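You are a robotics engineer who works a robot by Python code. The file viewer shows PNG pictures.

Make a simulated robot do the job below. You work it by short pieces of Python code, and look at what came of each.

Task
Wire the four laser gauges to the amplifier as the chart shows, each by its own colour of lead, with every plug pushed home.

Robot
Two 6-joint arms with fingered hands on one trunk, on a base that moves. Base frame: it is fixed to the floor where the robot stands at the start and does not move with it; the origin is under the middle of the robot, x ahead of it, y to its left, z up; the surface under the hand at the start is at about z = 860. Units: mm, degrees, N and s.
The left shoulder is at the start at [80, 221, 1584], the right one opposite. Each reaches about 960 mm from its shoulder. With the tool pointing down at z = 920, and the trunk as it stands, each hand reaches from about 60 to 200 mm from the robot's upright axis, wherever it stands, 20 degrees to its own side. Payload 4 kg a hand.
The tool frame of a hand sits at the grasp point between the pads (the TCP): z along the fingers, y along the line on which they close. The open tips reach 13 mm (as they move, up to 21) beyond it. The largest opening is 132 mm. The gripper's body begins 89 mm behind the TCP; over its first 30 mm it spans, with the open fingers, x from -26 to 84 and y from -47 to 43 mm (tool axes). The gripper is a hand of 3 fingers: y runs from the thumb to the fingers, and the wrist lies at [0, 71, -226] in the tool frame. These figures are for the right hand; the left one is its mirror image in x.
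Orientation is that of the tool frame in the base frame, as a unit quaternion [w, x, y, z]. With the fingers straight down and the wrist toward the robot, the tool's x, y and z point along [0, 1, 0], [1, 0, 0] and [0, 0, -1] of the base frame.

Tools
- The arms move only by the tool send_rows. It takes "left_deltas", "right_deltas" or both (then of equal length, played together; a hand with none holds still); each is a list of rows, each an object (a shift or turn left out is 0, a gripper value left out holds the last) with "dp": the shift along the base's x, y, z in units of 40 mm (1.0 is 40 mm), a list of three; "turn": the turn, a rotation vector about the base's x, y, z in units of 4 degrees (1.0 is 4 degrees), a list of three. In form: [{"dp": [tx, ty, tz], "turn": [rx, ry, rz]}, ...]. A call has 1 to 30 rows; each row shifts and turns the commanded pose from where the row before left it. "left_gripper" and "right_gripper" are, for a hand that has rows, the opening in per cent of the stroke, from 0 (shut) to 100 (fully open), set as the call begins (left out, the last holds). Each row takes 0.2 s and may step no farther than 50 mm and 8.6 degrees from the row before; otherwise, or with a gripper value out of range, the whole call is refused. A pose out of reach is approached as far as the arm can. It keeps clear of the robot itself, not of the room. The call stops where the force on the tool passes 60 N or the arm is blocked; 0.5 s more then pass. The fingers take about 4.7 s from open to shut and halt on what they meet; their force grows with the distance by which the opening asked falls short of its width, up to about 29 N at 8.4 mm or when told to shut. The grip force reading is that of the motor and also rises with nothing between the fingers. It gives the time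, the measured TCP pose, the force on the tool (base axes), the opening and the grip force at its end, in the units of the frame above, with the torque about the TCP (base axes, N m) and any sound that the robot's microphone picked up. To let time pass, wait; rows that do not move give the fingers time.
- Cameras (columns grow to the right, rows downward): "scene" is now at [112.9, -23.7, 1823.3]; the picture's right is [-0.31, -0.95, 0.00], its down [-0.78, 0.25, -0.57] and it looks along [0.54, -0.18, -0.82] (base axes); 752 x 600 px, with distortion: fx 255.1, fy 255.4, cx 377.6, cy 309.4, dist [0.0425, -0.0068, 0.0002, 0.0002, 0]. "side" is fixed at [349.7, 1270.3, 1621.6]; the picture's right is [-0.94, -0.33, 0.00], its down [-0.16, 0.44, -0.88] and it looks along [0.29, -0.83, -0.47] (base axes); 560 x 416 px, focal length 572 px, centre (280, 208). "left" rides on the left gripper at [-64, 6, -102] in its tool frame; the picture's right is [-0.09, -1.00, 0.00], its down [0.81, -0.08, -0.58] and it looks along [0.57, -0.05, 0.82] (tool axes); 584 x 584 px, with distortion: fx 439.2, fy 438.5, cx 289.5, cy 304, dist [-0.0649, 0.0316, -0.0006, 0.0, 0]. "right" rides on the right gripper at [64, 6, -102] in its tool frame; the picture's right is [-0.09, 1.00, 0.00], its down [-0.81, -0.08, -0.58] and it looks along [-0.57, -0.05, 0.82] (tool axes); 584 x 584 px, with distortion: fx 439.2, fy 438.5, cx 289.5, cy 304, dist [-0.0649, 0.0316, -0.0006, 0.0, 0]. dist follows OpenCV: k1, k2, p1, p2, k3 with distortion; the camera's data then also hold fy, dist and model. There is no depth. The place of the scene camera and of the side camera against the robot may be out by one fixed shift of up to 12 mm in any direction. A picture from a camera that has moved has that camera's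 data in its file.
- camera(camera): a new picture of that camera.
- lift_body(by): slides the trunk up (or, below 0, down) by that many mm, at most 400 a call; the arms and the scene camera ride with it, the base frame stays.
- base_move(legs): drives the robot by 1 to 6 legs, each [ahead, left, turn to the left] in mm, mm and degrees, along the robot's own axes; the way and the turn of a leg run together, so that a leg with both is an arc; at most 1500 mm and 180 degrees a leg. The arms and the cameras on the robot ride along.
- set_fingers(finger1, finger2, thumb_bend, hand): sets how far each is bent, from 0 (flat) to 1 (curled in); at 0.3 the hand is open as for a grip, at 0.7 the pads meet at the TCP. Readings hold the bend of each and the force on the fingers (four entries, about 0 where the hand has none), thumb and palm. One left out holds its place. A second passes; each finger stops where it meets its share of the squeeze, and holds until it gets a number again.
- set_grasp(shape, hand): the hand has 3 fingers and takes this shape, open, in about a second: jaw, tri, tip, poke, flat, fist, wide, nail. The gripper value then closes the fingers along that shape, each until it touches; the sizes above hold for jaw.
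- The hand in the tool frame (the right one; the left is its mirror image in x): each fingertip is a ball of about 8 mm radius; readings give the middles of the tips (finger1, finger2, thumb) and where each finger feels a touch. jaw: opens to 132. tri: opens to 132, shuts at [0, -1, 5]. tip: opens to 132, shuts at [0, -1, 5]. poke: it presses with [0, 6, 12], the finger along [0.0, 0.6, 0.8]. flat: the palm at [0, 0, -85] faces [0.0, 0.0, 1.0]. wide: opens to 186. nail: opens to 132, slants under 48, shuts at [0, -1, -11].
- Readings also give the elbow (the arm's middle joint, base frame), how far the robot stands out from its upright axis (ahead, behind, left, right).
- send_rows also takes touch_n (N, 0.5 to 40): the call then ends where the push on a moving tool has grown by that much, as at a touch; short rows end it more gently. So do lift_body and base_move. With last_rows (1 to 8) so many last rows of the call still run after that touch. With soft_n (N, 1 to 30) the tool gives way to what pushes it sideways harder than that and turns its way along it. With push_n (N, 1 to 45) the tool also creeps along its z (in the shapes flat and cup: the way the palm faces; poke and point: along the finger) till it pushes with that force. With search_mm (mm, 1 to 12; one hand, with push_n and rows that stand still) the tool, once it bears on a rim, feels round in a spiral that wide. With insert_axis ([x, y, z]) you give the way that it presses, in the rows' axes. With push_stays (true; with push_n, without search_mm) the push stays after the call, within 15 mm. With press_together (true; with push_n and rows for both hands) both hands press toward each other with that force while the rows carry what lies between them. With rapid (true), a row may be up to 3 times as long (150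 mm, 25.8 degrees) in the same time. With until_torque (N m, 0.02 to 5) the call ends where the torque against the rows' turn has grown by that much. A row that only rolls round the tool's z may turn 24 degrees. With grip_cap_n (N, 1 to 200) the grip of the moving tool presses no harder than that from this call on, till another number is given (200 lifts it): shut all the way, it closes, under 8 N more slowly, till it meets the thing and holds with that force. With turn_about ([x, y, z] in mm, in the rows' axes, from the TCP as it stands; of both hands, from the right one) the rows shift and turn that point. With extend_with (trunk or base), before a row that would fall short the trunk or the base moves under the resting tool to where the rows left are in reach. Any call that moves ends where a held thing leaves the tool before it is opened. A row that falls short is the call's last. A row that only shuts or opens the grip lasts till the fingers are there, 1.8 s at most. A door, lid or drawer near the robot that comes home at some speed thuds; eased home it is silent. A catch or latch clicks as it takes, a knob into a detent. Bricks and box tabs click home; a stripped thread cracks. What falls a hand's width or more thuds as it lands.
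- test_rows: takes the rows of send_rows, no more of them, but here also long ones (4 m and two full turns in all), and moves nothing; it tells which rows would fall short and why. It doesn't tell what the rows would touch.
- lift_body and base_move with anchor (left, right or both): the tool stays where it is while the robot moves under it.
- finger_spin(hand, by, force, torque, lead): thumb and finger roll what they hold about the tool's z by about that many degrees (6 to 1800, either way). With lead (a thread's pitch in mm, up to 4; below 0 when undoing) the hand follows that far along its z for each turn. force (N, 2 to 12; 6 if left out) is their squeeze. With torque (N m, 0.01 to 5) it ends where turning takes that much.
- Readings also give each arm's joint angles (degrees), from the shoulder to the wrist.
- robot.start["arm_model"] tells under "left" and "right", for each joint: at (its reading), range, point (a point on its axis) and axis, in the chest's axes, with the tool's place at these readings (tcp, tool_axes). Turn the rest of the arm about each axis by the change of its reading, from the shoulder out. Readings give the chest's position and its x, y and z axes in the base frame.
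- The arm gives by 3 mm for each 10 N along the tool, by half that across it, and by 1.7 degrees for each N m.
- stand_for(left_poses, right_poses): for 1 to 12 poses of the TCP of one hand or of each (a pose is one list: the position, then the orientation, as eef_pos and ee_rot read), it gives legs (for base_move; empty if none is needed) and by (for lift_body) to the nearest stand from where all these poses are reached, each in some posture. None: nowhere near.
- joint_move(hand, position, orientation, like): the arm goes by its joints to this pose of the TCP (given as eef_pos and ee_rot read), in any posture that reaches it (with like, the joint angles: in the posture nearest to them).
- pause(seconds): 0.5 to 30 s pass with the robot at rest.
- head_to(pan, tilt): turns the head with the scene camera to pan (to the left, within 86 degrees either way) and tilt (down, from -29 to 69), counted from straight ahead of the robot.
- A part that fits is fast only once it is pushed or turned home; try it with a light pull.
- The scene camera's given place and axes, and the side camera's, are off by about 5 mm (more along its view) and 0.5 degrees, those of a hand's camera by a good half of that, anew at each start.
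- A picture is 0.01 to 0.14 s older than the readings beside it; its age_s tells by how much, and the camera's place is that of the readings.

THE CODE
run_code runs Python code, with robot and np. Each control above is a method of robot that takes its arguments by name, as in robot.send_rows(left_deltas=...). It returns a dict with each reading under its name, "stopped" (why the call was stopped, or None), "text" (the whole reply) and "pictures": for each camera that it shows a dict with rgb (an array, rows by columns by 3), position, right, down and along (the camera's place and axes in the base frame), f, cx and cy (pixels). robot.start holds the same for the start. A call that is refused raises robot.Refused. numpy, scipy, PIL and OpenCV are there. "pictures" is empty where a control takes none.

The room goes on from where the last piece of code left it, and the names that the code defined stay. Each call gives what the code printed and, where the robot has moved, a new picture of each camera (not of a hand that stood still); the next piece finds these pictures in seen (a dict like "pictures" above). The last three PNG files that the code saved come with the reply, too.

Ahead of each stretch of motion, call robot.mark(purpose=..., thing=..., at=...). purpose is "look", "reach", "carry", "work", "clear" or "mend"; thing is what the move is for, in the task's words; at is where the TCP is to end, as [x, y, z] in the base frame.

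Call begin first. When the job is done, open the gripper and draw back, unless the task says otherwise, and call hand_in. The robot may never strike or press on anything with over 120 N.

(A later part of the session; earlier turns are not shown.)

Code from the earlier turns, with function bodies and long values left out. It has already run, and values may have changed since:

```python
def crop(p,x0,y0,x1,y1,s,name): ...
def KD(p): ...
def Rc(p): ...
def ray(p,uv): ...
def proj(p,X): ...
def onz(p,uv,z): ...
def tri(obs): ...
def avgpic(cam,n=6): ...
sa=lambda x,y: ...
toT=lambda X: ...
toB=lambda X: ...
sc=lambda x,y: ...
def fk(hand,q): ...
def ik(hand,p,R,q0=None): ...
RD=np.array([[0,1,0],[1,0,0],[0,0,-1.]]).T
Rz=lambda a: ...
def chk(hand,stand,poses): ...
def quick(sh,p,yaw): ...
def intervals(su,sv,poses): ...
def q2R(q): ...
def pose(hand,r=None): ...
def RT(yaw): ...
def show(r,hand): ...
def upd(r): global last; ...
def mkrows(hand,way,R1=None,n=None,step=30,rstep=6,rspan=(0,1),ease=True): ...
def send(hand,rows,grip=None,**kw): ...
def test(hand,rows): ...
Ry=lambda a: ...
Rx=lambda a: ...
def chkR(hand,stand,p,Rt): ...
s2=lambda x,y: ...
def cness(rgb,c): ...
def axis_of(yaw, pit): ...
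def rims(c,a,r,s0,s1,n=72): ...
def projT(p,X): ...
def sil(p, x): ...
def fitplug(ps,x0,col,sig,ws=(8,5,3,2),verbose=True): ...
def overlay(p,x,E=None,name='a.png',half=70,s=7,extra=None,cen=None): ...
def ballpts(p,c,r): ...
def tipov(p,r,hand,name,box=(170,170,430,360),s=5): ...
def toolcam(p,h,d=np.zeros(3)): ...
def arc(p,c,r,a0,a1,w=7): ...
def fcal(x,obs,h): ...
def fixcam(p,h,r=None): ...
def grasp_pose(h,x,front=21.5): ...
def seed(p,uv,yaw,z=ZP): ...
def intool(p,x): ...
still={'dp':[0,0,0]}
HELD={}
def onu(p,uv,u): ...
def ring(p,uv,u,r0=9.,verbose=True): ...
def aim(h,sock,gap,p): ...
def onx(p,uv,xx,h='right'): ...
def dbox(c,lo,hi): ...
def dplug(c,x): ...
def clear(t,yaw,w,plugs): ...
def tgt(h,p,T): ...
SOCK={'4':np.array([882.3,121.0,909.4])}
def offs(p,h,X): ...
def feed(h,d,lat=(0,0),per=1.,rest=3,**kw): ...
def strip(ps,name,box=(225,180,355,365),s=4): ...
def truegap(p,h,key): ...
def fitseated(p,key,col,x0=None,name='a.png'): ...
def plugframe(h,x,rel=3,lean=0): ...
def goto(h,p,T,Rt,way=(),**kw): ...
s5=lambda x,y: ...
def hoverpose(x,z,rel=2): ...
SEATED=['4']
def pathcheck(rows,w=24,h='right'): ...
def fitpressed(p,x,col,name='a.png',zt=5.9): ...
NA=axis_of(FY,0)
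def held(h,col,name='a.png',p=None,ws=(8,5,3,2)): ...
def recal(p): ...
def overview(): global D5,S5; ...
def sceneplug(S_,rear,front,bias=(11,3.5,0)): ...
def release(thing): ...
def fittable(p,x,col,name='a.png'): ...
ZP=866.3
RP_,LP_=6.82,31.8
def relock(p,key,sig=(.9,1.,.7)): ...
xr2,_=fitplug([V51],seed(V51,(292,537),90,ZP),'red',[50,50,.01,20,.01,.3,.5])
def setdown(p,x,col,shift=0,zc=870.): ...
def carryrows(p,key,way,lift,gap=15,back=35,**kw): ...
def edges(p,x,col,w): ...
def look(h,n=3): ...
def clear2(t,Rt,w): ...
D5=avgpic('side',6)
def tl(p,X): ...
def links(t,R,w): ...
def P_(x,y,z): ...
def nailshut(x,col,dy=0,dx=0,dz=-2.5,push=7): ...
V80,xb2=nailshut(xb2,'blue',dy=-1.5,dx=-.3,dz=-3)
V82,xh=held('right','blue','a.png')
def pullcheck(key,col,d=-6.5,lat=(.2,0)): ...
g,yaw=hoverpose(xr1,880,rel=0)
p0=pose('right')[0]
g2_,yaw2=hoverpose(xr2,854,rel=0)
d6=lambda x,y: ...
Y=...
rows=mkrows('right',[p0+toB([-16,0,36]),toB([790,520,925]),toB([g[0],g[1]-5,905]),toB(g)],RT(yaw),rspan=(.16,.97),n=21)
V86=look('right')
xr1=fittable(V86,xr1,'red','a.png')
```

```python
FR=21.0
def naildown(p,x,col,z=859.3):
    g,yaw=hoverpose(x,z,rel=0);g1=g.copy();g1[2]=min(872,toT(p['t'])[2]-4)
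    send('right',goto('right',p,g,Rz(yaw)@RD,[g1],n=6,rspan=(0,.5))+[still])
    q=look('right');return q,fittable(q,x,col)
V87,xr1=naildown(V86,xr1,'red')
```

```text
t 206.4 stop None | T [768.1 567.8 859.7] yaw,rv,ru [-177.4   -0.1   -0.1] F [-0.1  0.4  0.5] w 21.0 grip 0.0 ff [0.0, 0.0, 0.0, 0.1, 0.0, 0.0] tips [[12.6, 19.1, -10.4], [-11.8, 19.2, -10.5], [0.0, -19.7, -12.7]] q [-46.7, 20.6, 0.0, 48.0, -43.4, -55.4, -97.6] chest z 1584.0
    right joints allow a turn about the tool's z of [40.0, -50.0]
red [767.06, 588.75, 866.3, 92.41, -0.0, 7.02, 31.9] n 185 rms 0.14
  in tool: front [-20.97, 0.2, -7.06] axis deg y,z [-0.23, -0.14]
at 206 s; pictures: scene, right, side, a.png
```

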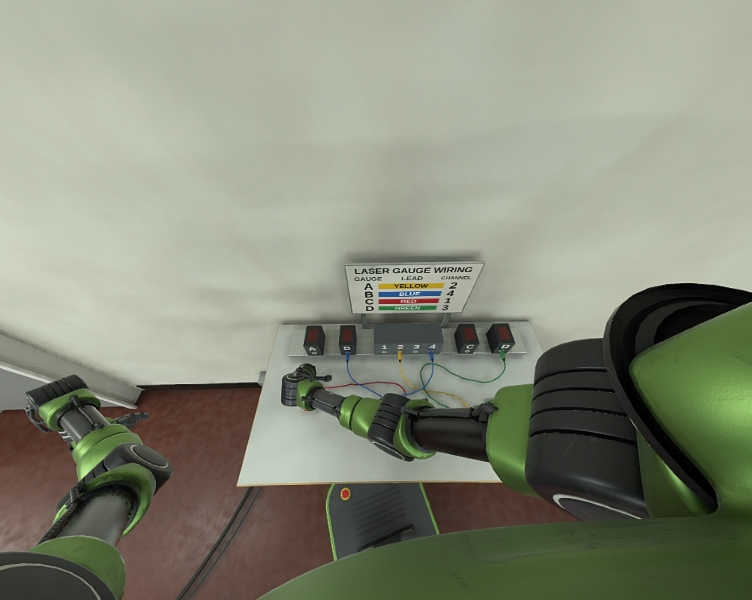

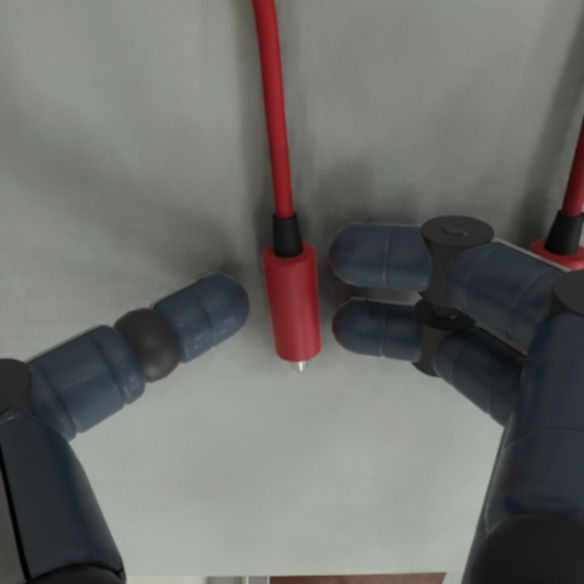

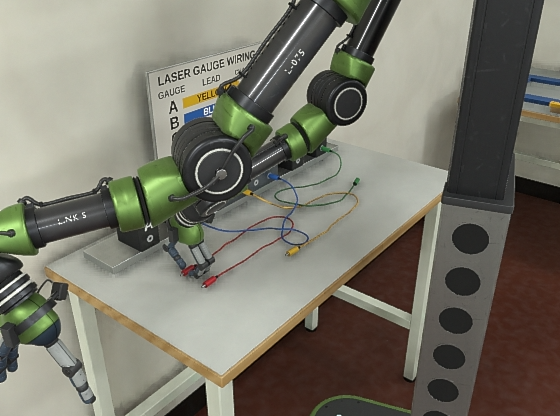

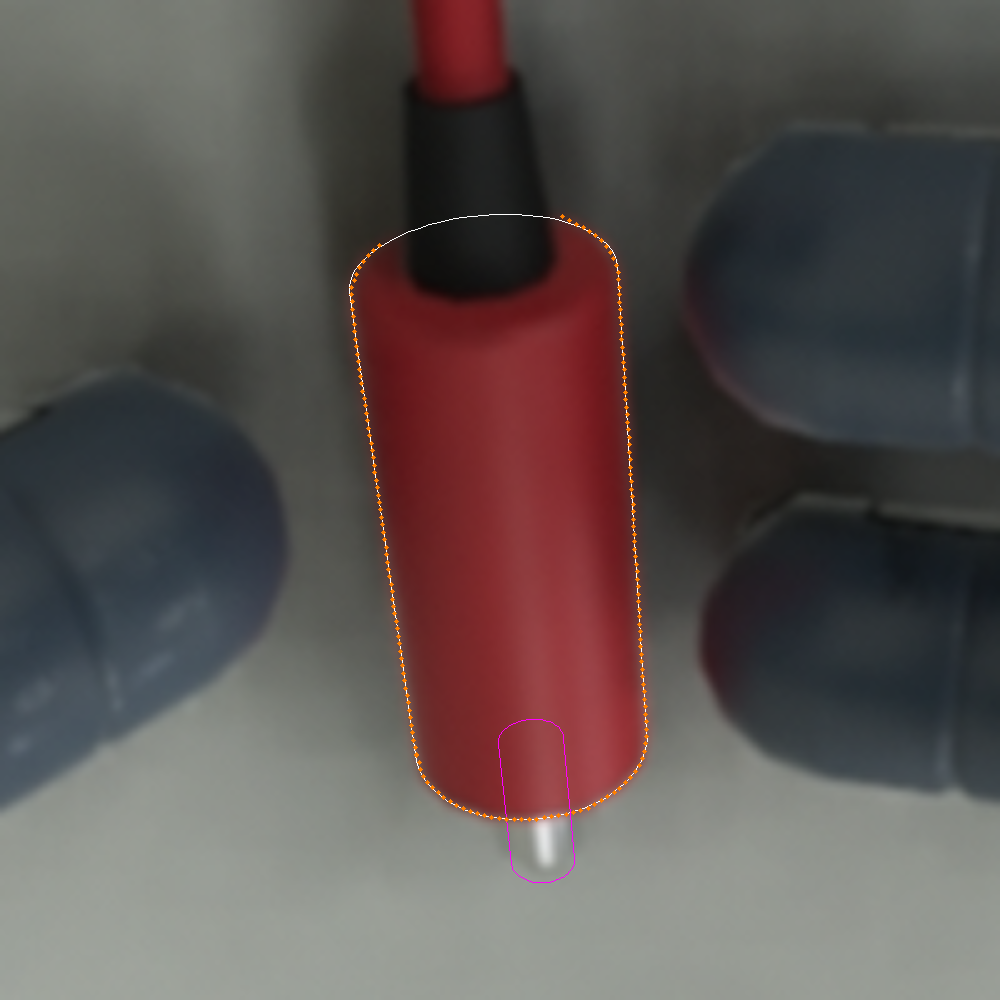

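```python
V88,xr1=nailshut(xr1,'red',dy=.3,dx=0,dz=-2.8)
t,R=aim('right',SOCK['1'],15,V88);p0=pose('right')[0];t=t+[0,0,.3]
rows=mkrows('right',[p0+[0,0,42],toB([775,480,930]),toB([780,380,930]),toB([795,312,915]),t-toB(28*NA)+[0,0,2],t],R,rspan=(.04,.8),rstep=8,n=23)
print(toT(t),max(np.linalg.norm(r_['turn'])*4 for r_ in rows));pathcheck(rows,11);test('right',rows)
strip([V80,V88],'b.png')
```

```text
t 207.6 stop None | T [769.5 570.6 855.4] yaw,rv,ru [-177.4   -0.2    0. ] F [-1.4  0.2  8.5] w 15.4 grip 1.5 ff [2.5, 3.2, 0.0, 0.0, 6.7, 0.0] tips [[11.6, 14.0, -11.8], [-11.4, 13.8, -12.2], [-0.5, -13.5, -13.6]] q [-46.7, 21.7, 0.0, 45.6, -44.1, -54.3, -96.3] chest z 1583.1
    right_touch [[11.4, 11.0, -6.9], [-10.3, 11.5, -7.3], [0.1, -9.9, -5.5]]
    right joints allow a turn about the tool's z of [30.0, -50.0]
t 208.4 stop None | T [769.8 570.6 855.1] yaw,rv,ru [-177.4   -0.1    0.1] F [-0.8  0.9  6.2] w 15.5 grip 8.3 ff [2.5, 2.7, 0.1, 0.1, 6.7, 0.0] tips [[11.6, 14.0, -11.8], [-11.7, 12.9, -12.5], [0.4, -13.9, -15.7]] q [-46.7, 21.5, 0.0, 45.8, -44.0, -54.4, -96.4] chest z 1583.7
    left_mean force [0.04, -0.07, -0.09]
    right_mean force [-0.03, 0.01, 6.78]
    right_touch [[11.8, 9.0, -10.4], [-10.7, 9.2, -10.5], [0.4, -9.1, -9.8]]
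    right joints allow a turn about the tool's z of [30.0, -50.0]
red [768.47, 589.57, 866.3, 92.01, -0.0, 6.88, 31.86] n 86 rms 0.24
  in tool: front [-18.83, -0.62, -11.68] axis deg y,z [-0.58, -0.02]
[853.2 301.9 897.5] 7.976082144983461
clear boxes [53 53 53 53 53 53 59 56 58 62 66 74 71 74 77 72 61 48 35 23 14  8  6] 
 plugs [ 98 100 105 114 106  93  78  66  58  56  62  71  71  75  77  75  59  42  29  19  14  13  13]
every row is in reach
right fingertips at the last pose, as now bent (base frame): [[897.0, 39.0, 908.0], [919.0, 31.0, 908.0], [899.0, 9.0, 911.0]]
at 208 s; pictures: scene, right, side, a.png, b.png
```

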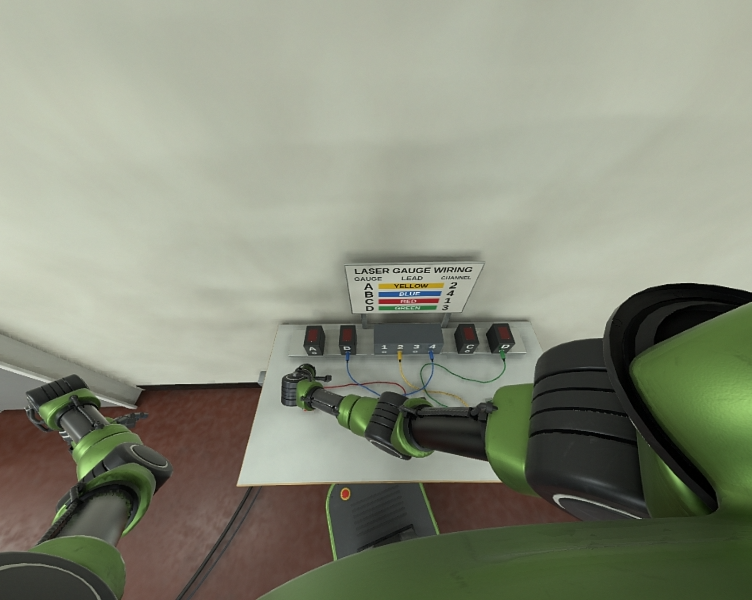

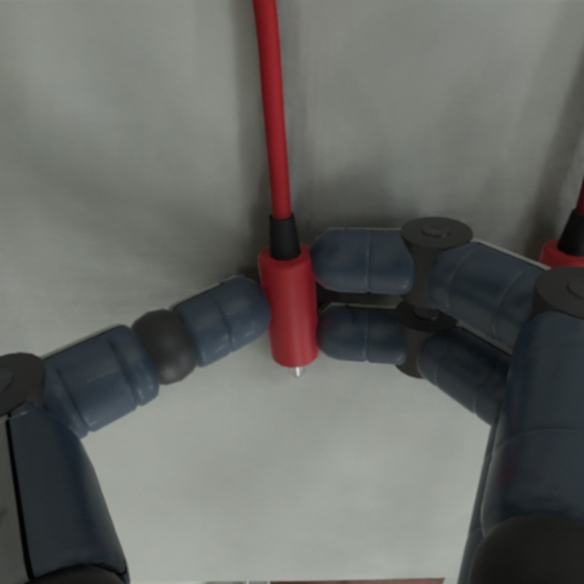

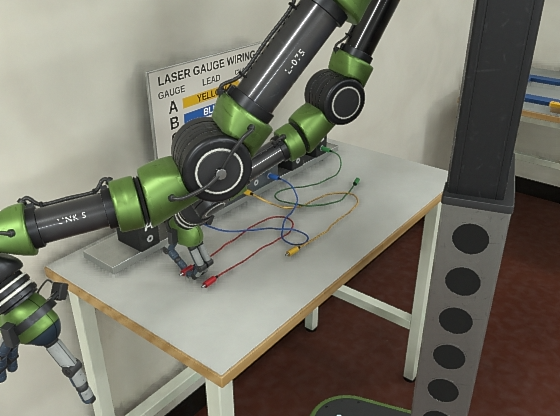

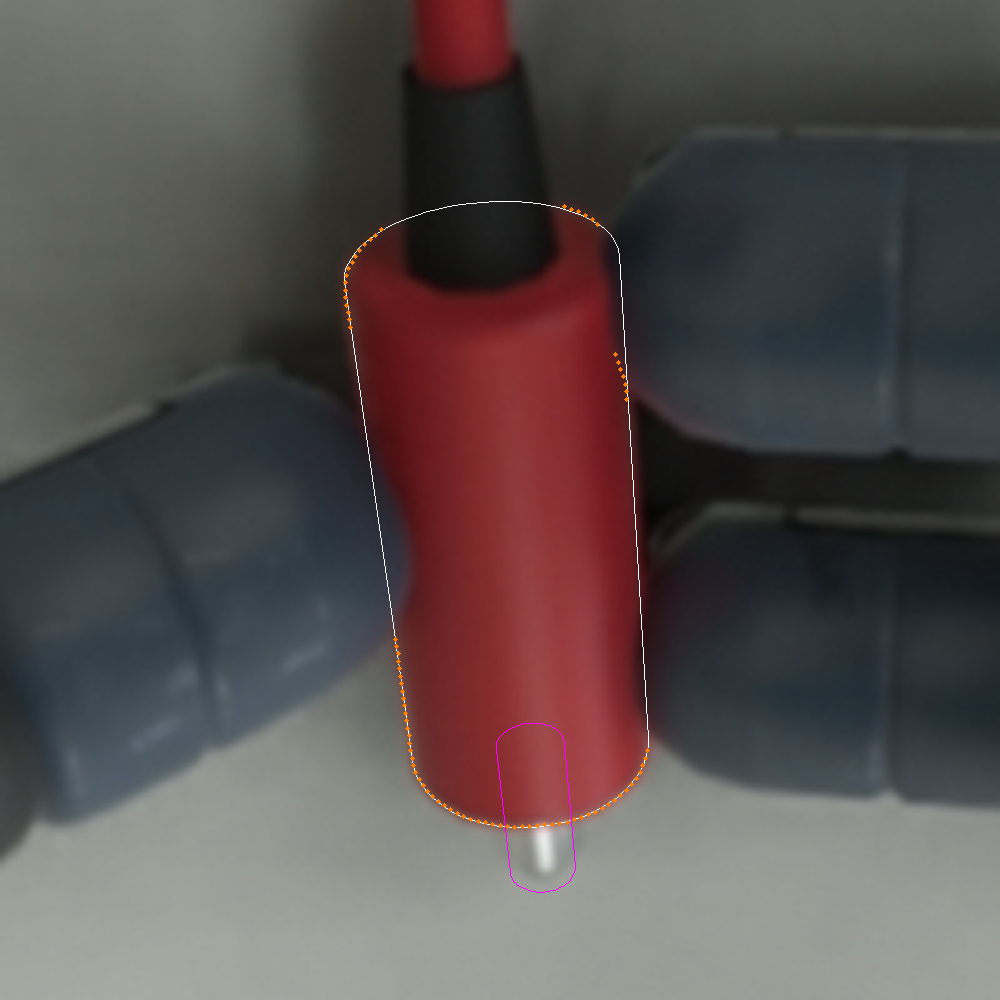

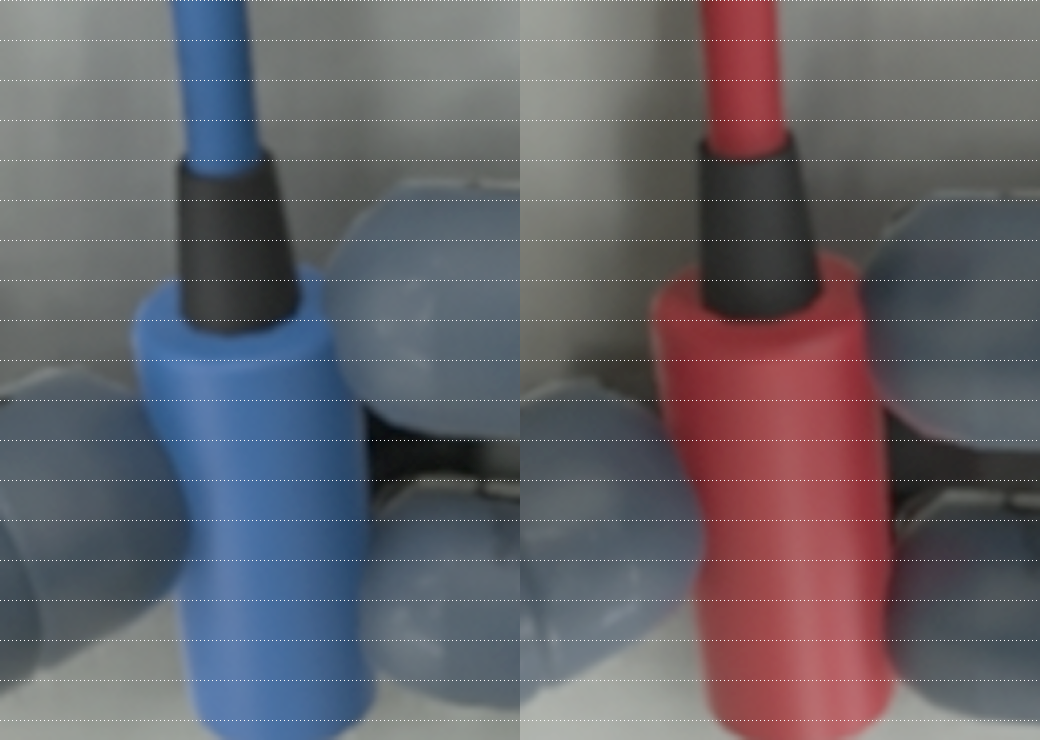

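```python
def heldx(col,p=None,name='a.png',sp=.5):
    "refit the held plug with its place along the axis kept and its height free"
    p=p or look('right');f,a=HELD['right'];F=toT(p['t']+p['R']@f);A=toT(p['R']@a)
    x0=np.r_[F,np.degrees(np.arctan2(A[1],A[0])),np.degrees(np.arcsin(A[2])),RP_,LP_]
    x,E=fitplug([p],x0,col,[.1,20,20,10,sp,.06,.3],ws=(10,8,5,3,2));o=intool(p,x);overlay(p,x,E[0],name,100,5);return p,x,o
t=t+[0,0,.8]
rows=mkrows('right',[p0+[0,0,42],toB([775,480,930]),toB([780,380,930]),toB([795,312,915]),t-toB(28*NA)+[0,0,2],t],R,rspan=(.04,.8),rstep=8,n=23)
robot.mark(purpose='carry',thing='red plug',at=t.tolist())
r=send('right',rows+[still],grip_cap_n=12)
V89,xh,o=heldx('red');HELD['right']=o;X1=relock(V89,'1');g,d=offs(V89,'right',X1)
strip([V82,V88,V89],'b.png')
```

```text
t 213.4 stop None | T [853.3 300.  896.7] yaw,rv,ru [89.9 -0.1 -0.5] F [ 0.3  1.4 -0.3] w 12.7 grip 12.1 ff [4.2, 4.1, 0.0, 0.0, 7.8, 0.0] tips [[11.9, 13.0, -12.3], [-11.7, 12.9, -12.5], [-0.4, -13.2, -14.1]] q [-15.4, 9.8, 0.0, 70.0, -34.0, -101.8, -57.9] chest z 1583.0
    right_touch [[12.5, 6.0, -12.5], [-10.9, 7.1, -12.1], [-0.4, -6.6, -11.7]]
    right joints allow a turn about the tool's z of [40.0, -110.0]
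red [871.4, 299.81, 906.79, -0.73, 0.1, 6.82, 31.89] n 101 rms 0.23
  in tool: front [-18.83, -0.67, -11.1] axis deg y,z [-0.68, -0.06]
ring [885.98, 301.28, 908.94] r 8.993 n 55 med 0.05
  socket here [886.25, 301.27, 908.69]
  gap 14.82  pin off v -1.68 z -1.89
at 213 s; pictures: scene, right, side, a.png, b.png
```

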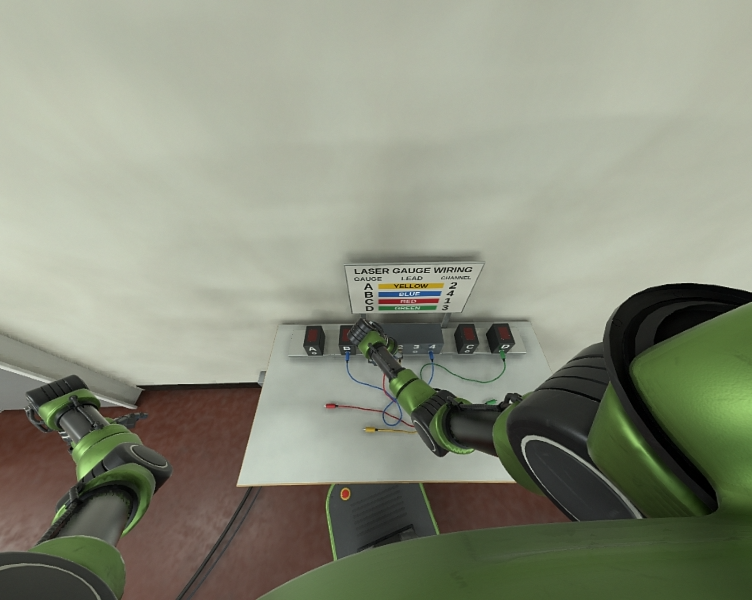

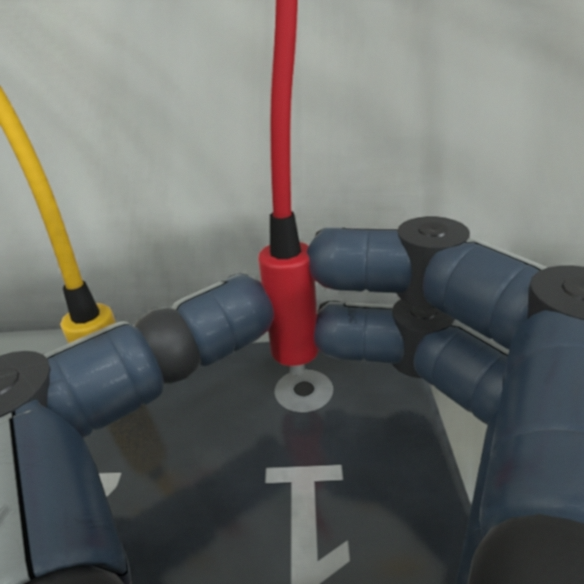

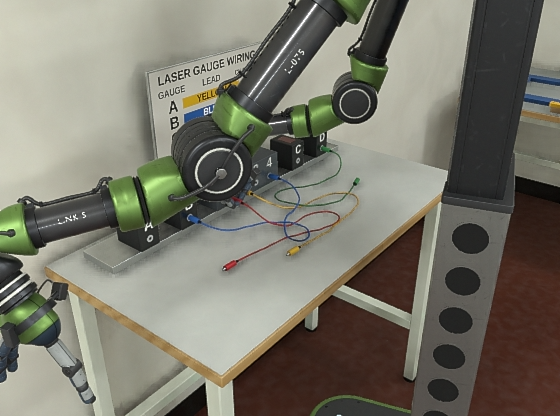

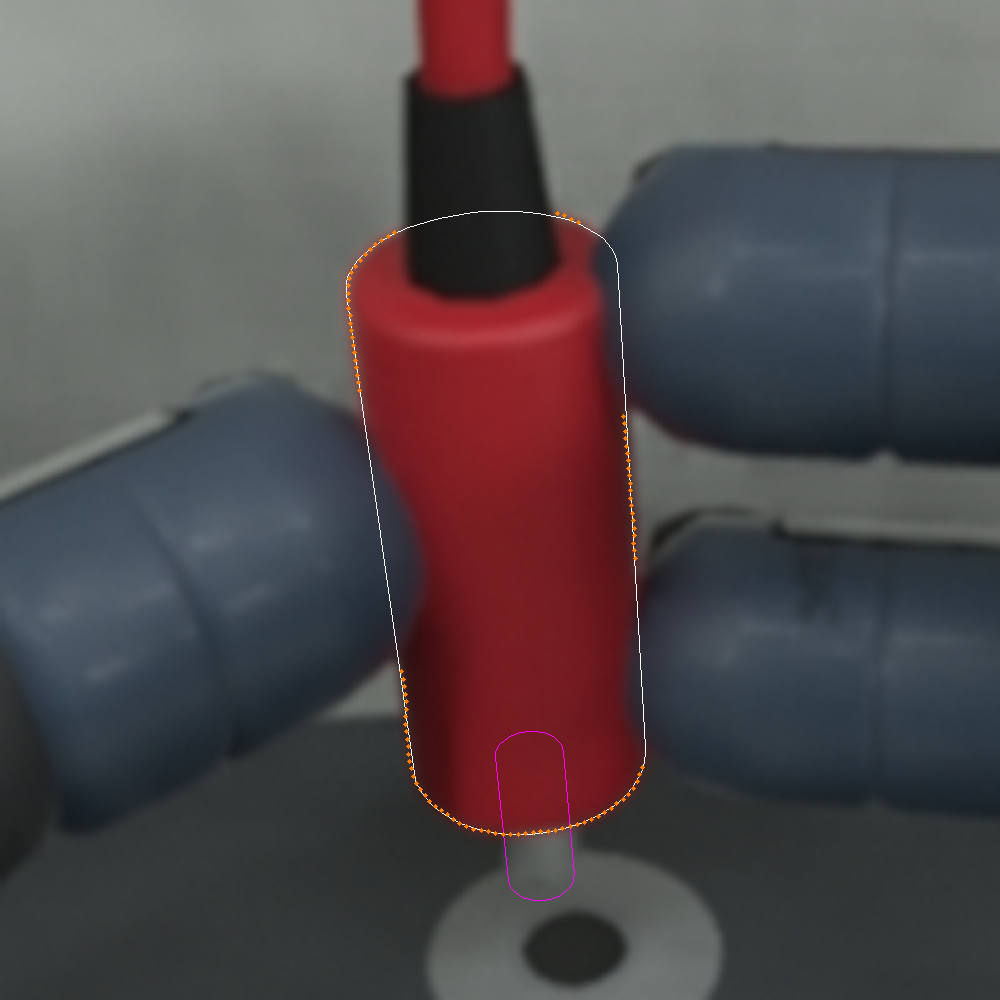

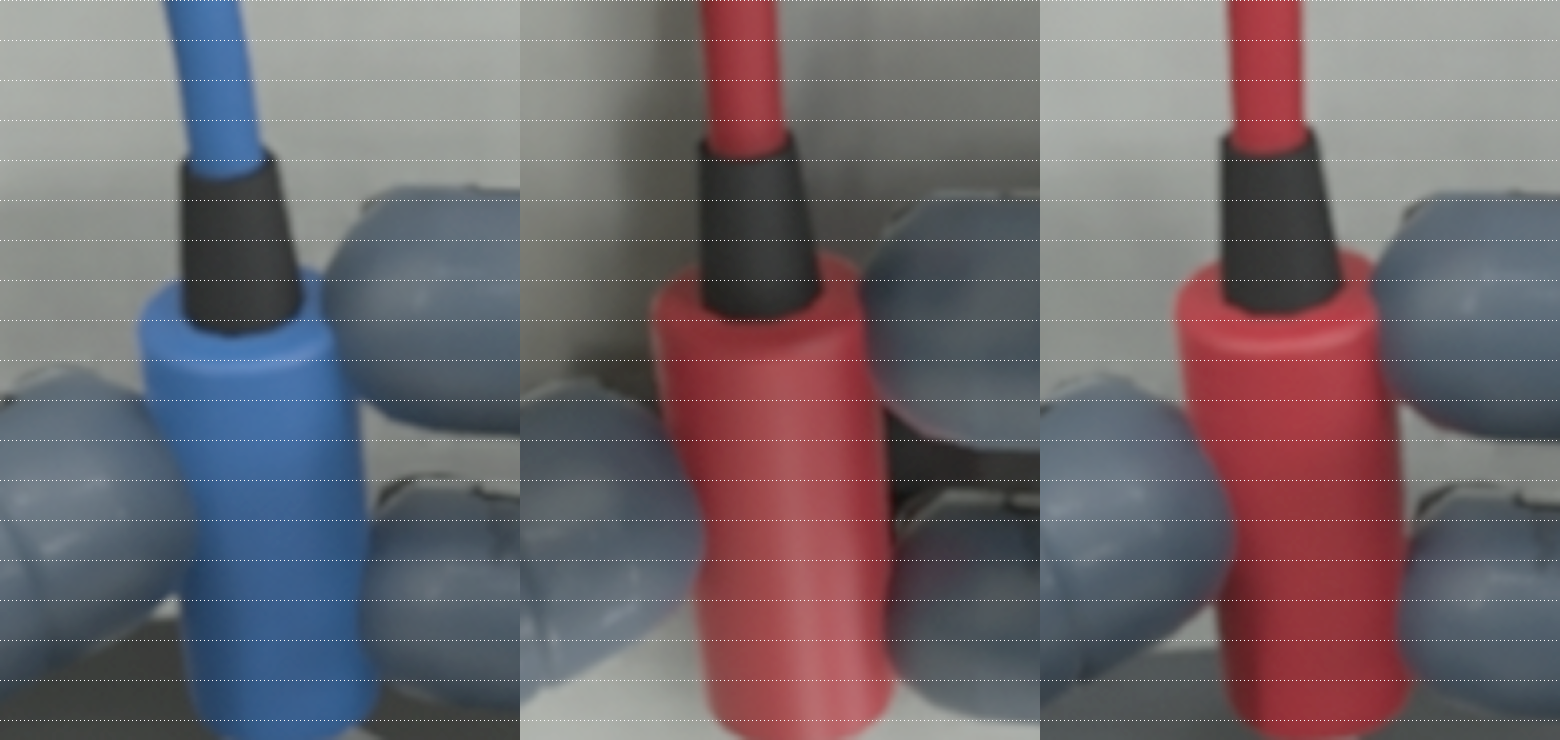

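```python
robot.mark(purpose='work',thing='red plug into channel 1',at=(pose('right')[0]+toB(14.5*NA)).tolist())
r=feed('right',3.8,lat=(1.8,1.3),per=1.9,rest=1)
V90,xh=held('right','red','a.png');X1=relock(V90,'1');g,d=offs(V90,'right',X1)
```

```text
t 214.2 stop None | T [857.6 302.2 898.9] yaw,rv,ru [89.9 -0.1 -0.5] F [-0.1 -0.4 -0.4] w 12.7 grip 12.0 ff [4.2, 4.0, 0.0, 0.0, 7.8, 0.0] tips [[11.9, 13.0, -12.3], [-11.7, 12.9, -12.5], [-0.4, -13.2, -14.1]] q [-15.3, 10.4, 0.0, 69.6, -34.1, -101.9, -58.1] chest z 1583.0
    right_touch [[11.9, 7.3, -12.4], [-11.3, 6.7, -11.9], [-0.1, -7.0, -11.8]]
    right joints allow a turn about the tool's z of [40.0, -110.0]
red [875.06, 301.4, 908.97, -0.76, 0.08, 6.83, 31.83] n 101 rms 0.18
  in tool: front [-18.74, -0.69, -11.1] axis deg y,z [-0.74, -0.05]
ring [885.98, 301.44, 908.0] r 9.067 n 46 med 0.051
  socket here [885.61, 301.47, 908.39]
  gap 10.54  pin off v -0.22 z 0.60
at 214 s; pictures: scene, right, side, a.png
```

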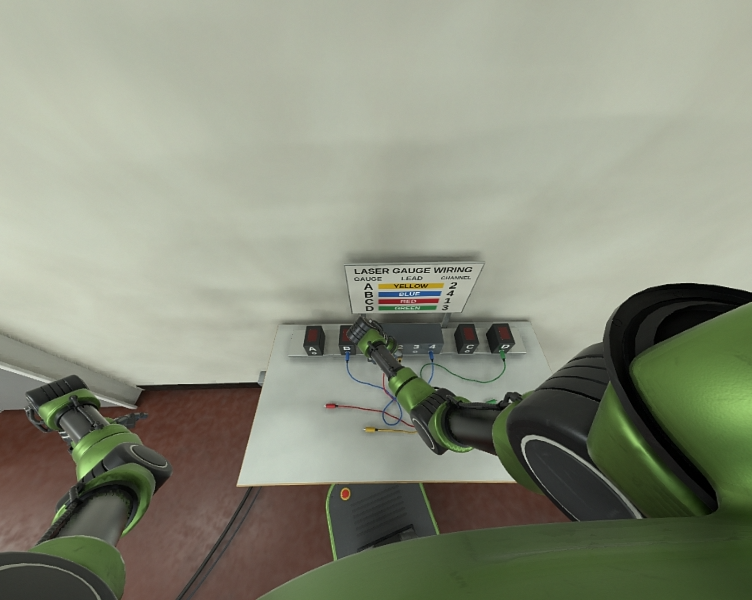

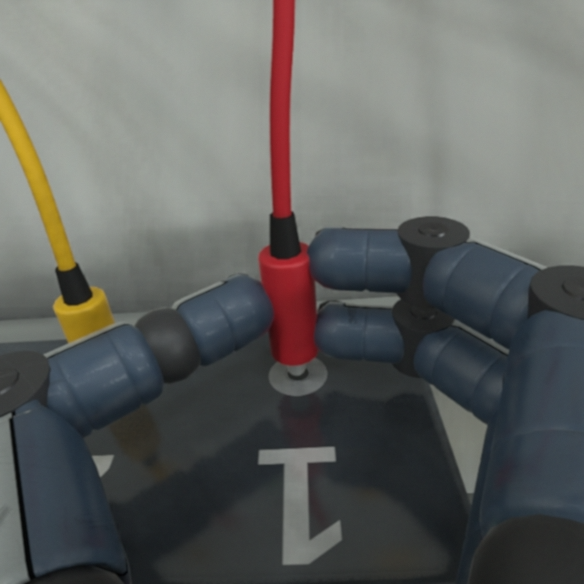

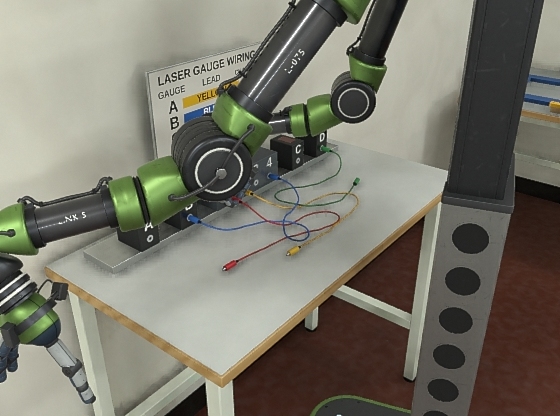

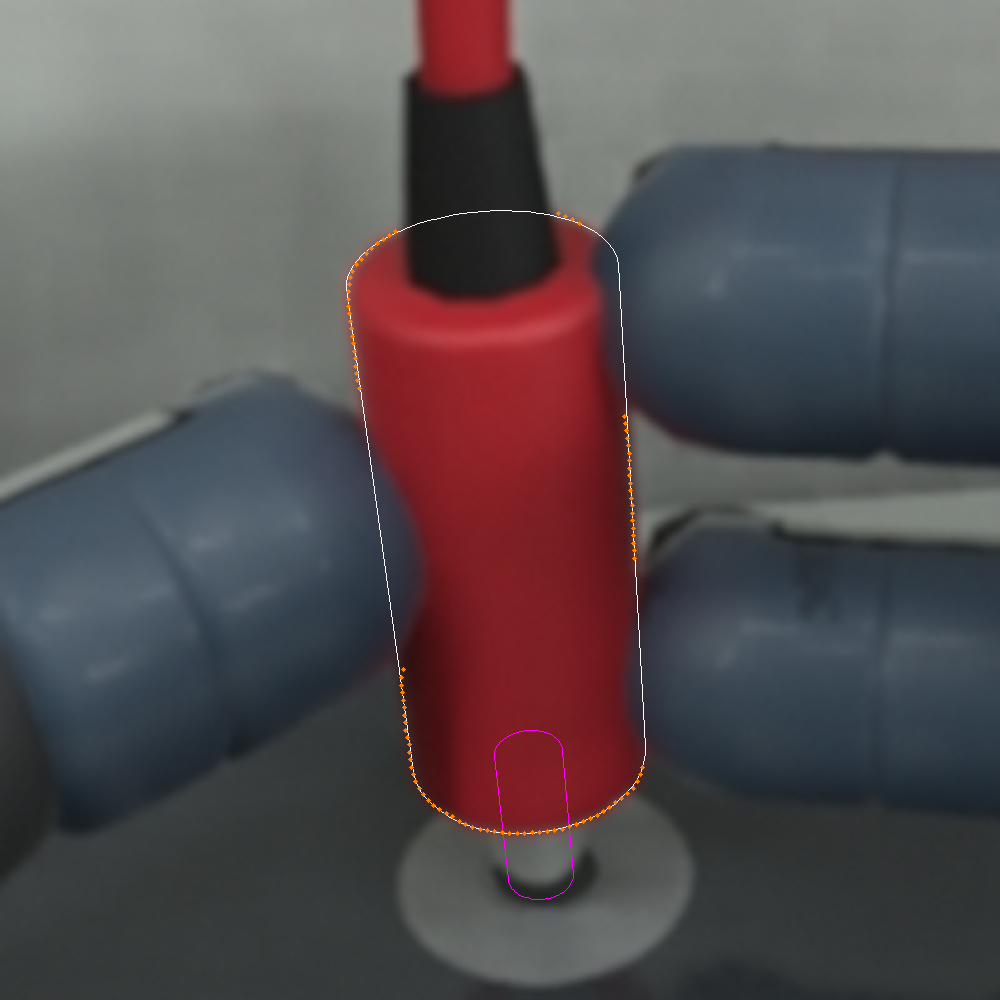

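```python
r=feed('right',7.5,lat=(.5,-.7),per=1.25,rest=2,grip_cap_n=14)
V91,xh=held('right','red','a.png');X1=relock(V91,'1');g,d=offs(V91,'right',X1);truegap(V91,'right','1')
strip([V90,V91],'b.png')
```

```text
t 216.0 stop None | T [862.8 301.8 897.9] yaw,rv,ru [90.1 -0.1 -0.6] F [-3.7  1.   0.1] w 11.1 grip 14.2 ff [5.4, 5.6, 0.1, 0.1, 10.5, 0.0] tips [[11.7, 12.7, -12.0], [-12.0, 11.8, -10.8], [-0.4, -13.2, -14.1]] q [-14.9, 11.3, 0.0, 68.2, -34.2, -101.3, -58.2] chest z 1583.8
    left_mean force [-0.53, -0.2, -0.23]
    right_mean force [-2.42, 1.62, -0.52]
    right_touch [[12.3, 7.2, -10.8], [-11.0, 6.8, -10.8], [0.5, -6.8, -11.5]]
    right joints allow a turn about the tool's z of [40.0, -110.0]
  mean F (bench) [-2.8, 0.79, -0.52]
red [879.33, 302.01, 908.32, -0.29, 0.09, 6.77, 31.55] n 95 rms 0.21
  in tool: front [-17.56, -0.62, -11.06] axis deg y,z [-0.32, -0.04]
ring [885.98, 302.03, 908.83] r 9.077 n 36 med 0.049
  socket here [885.94, 302.03, 908.87]
  gap 6.61  pin off v -0.04 z -0.54
  gap along axis 7.12 (ring r 9.08)
at 216 s; pictures: scene, right, side, a.png, b.png
```

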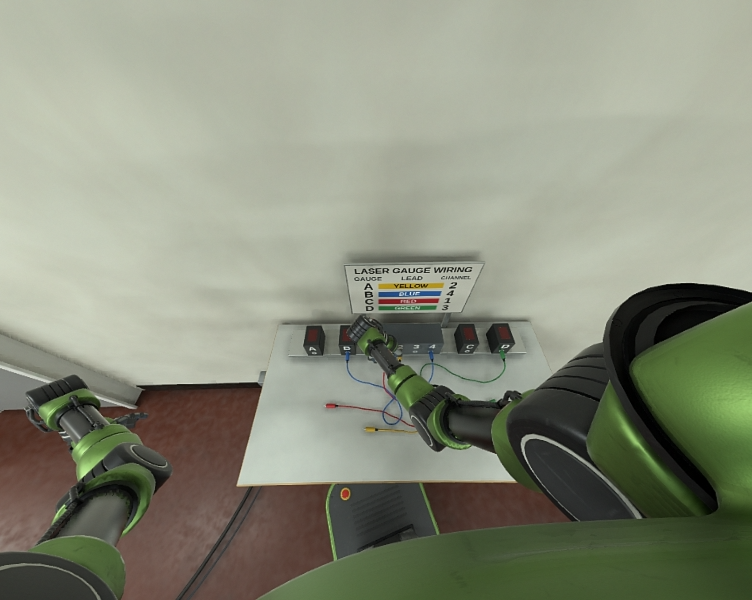

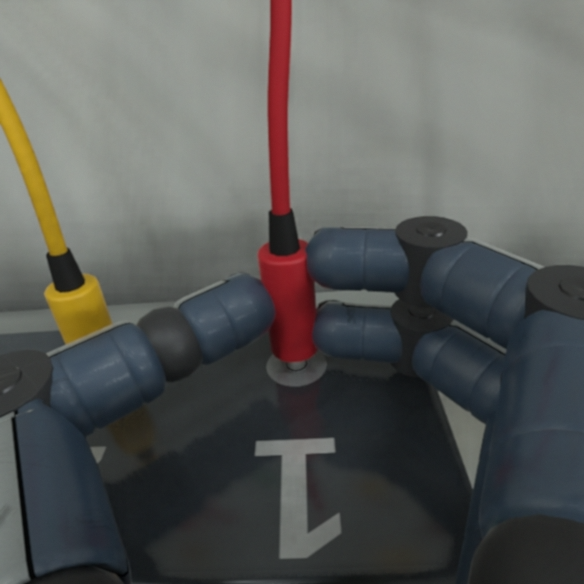

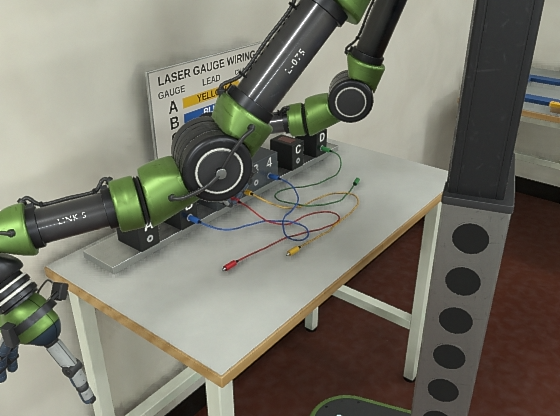

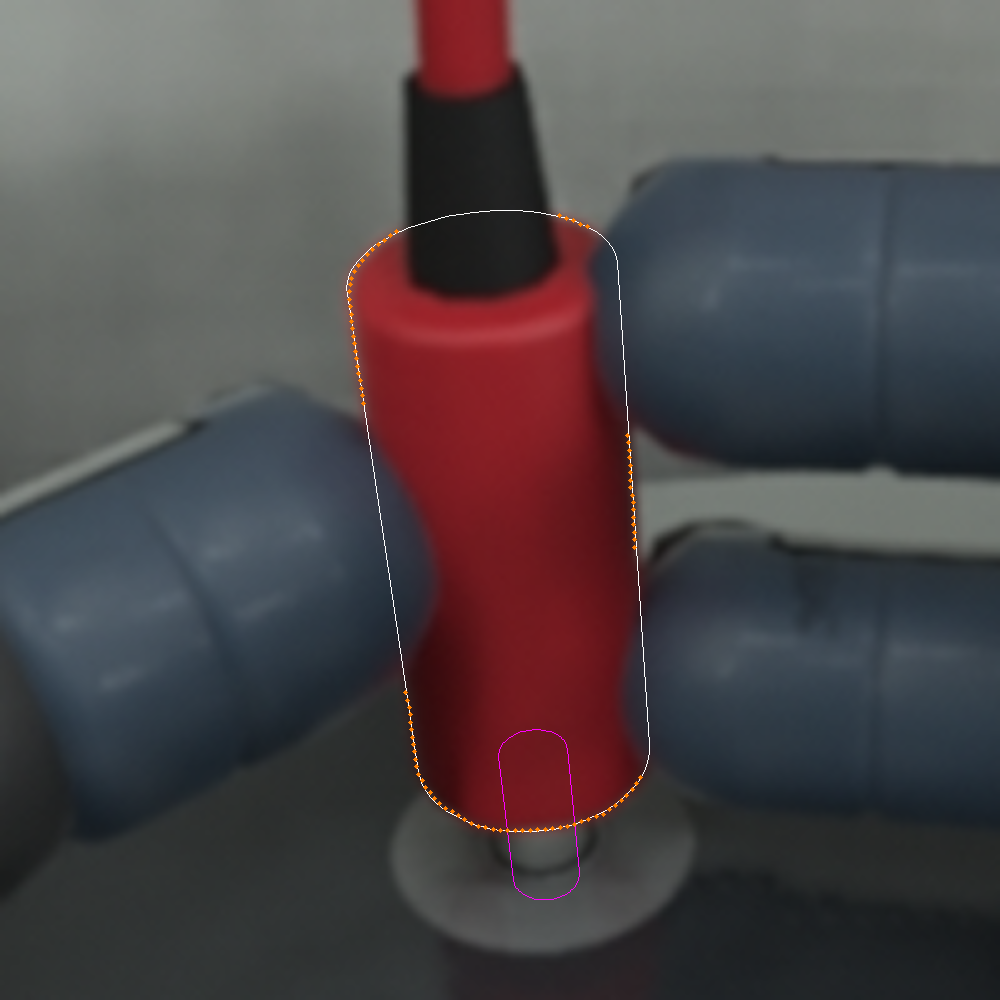

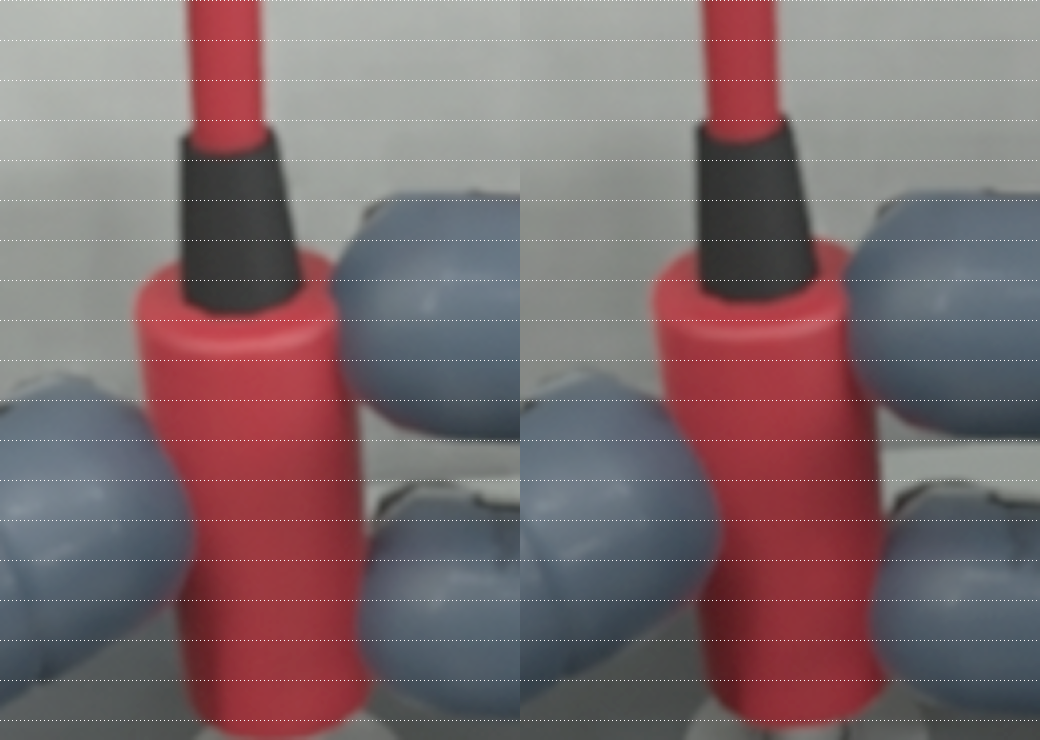

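```python
rows=[{'dp':(toB(NA*.6+[0,.2,-1.0])/40).tolist()}]+[{'dp':(toB(NA*1.4)/40).tolist()}]*2
r=send('right',rows+[still]*2,grip_cap_n=16);print(np.round(toT(r['right_mean force']),2))
V92,xh=held('right','red','a.png');X1=relock(V92,'1');g,d=offs(V92,'right',X1);truegap(V92,'right','1')
xs,X1=fitseated(V92,'1','red',xh,name=None)
strip([V90,V91,V92],'b.png')
```

```text
t 217.1 stop None | T [865.4 300.7 896.7] yaw,rv,ru [89.9 -0.1 -0.6] F [-6.1  1.   1. ] w 11.0 grip 16.0 ff [5.5, 7.0, 0.1, 0.1, 11.9, 0.0] tips [[11.7, 12.7, -12.0], [-12.0, 11.8, -10.8], [-0.6, -11.8, -13.5]] q [-14.7, 11.7, 0.0, 67.4, -34.2, -100.9, -58.1] chest z 1585.4
    left_mean force [0.04, 0.09, -0.34]
    right_mean force [-5.43, 2.42, 1.02]
    right_touch [[12.0, 7.1, -10.1], [-10.6, 7.6, -10.2], [0.1, -7.0, -12.3]]
    right joints allow a turn about the tool's z of [50.0, -110.0]
[-5.9  0.6  1. ]
red [881.87, 301.35, 907.35, -0.73, 0.12, 6.78, 31.94] n 90 rms 0.23
  in tool: front [-17.79, -0.68, -11.06] axis deg y,z [-0.7, -0.08]
ring [885.98, 301.45, 909.47] r 9.014 n 35 med 0.047
  socket here [886.39, 301.42, 909.02]
  gap 4.52  pin off v -0.11 z -1.66
  gap along axis 6.06 (ring r 9.01)
ring [885.98, 301.45, 909.47] r 9.014 n 35 med 0.047
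  socket here [886.39, 301.42, 909.02]
  seated: gap 6.01 yaw -0.8 pitch -0.7 dv -0.04 r 6.60 L 31.65 n 90
  in tool: front [-16.3, -0.59, -12.8] axis deg y,z [-0.77, 0.77]
at 217 s; pictures: scene, side, a.png, b.png
```

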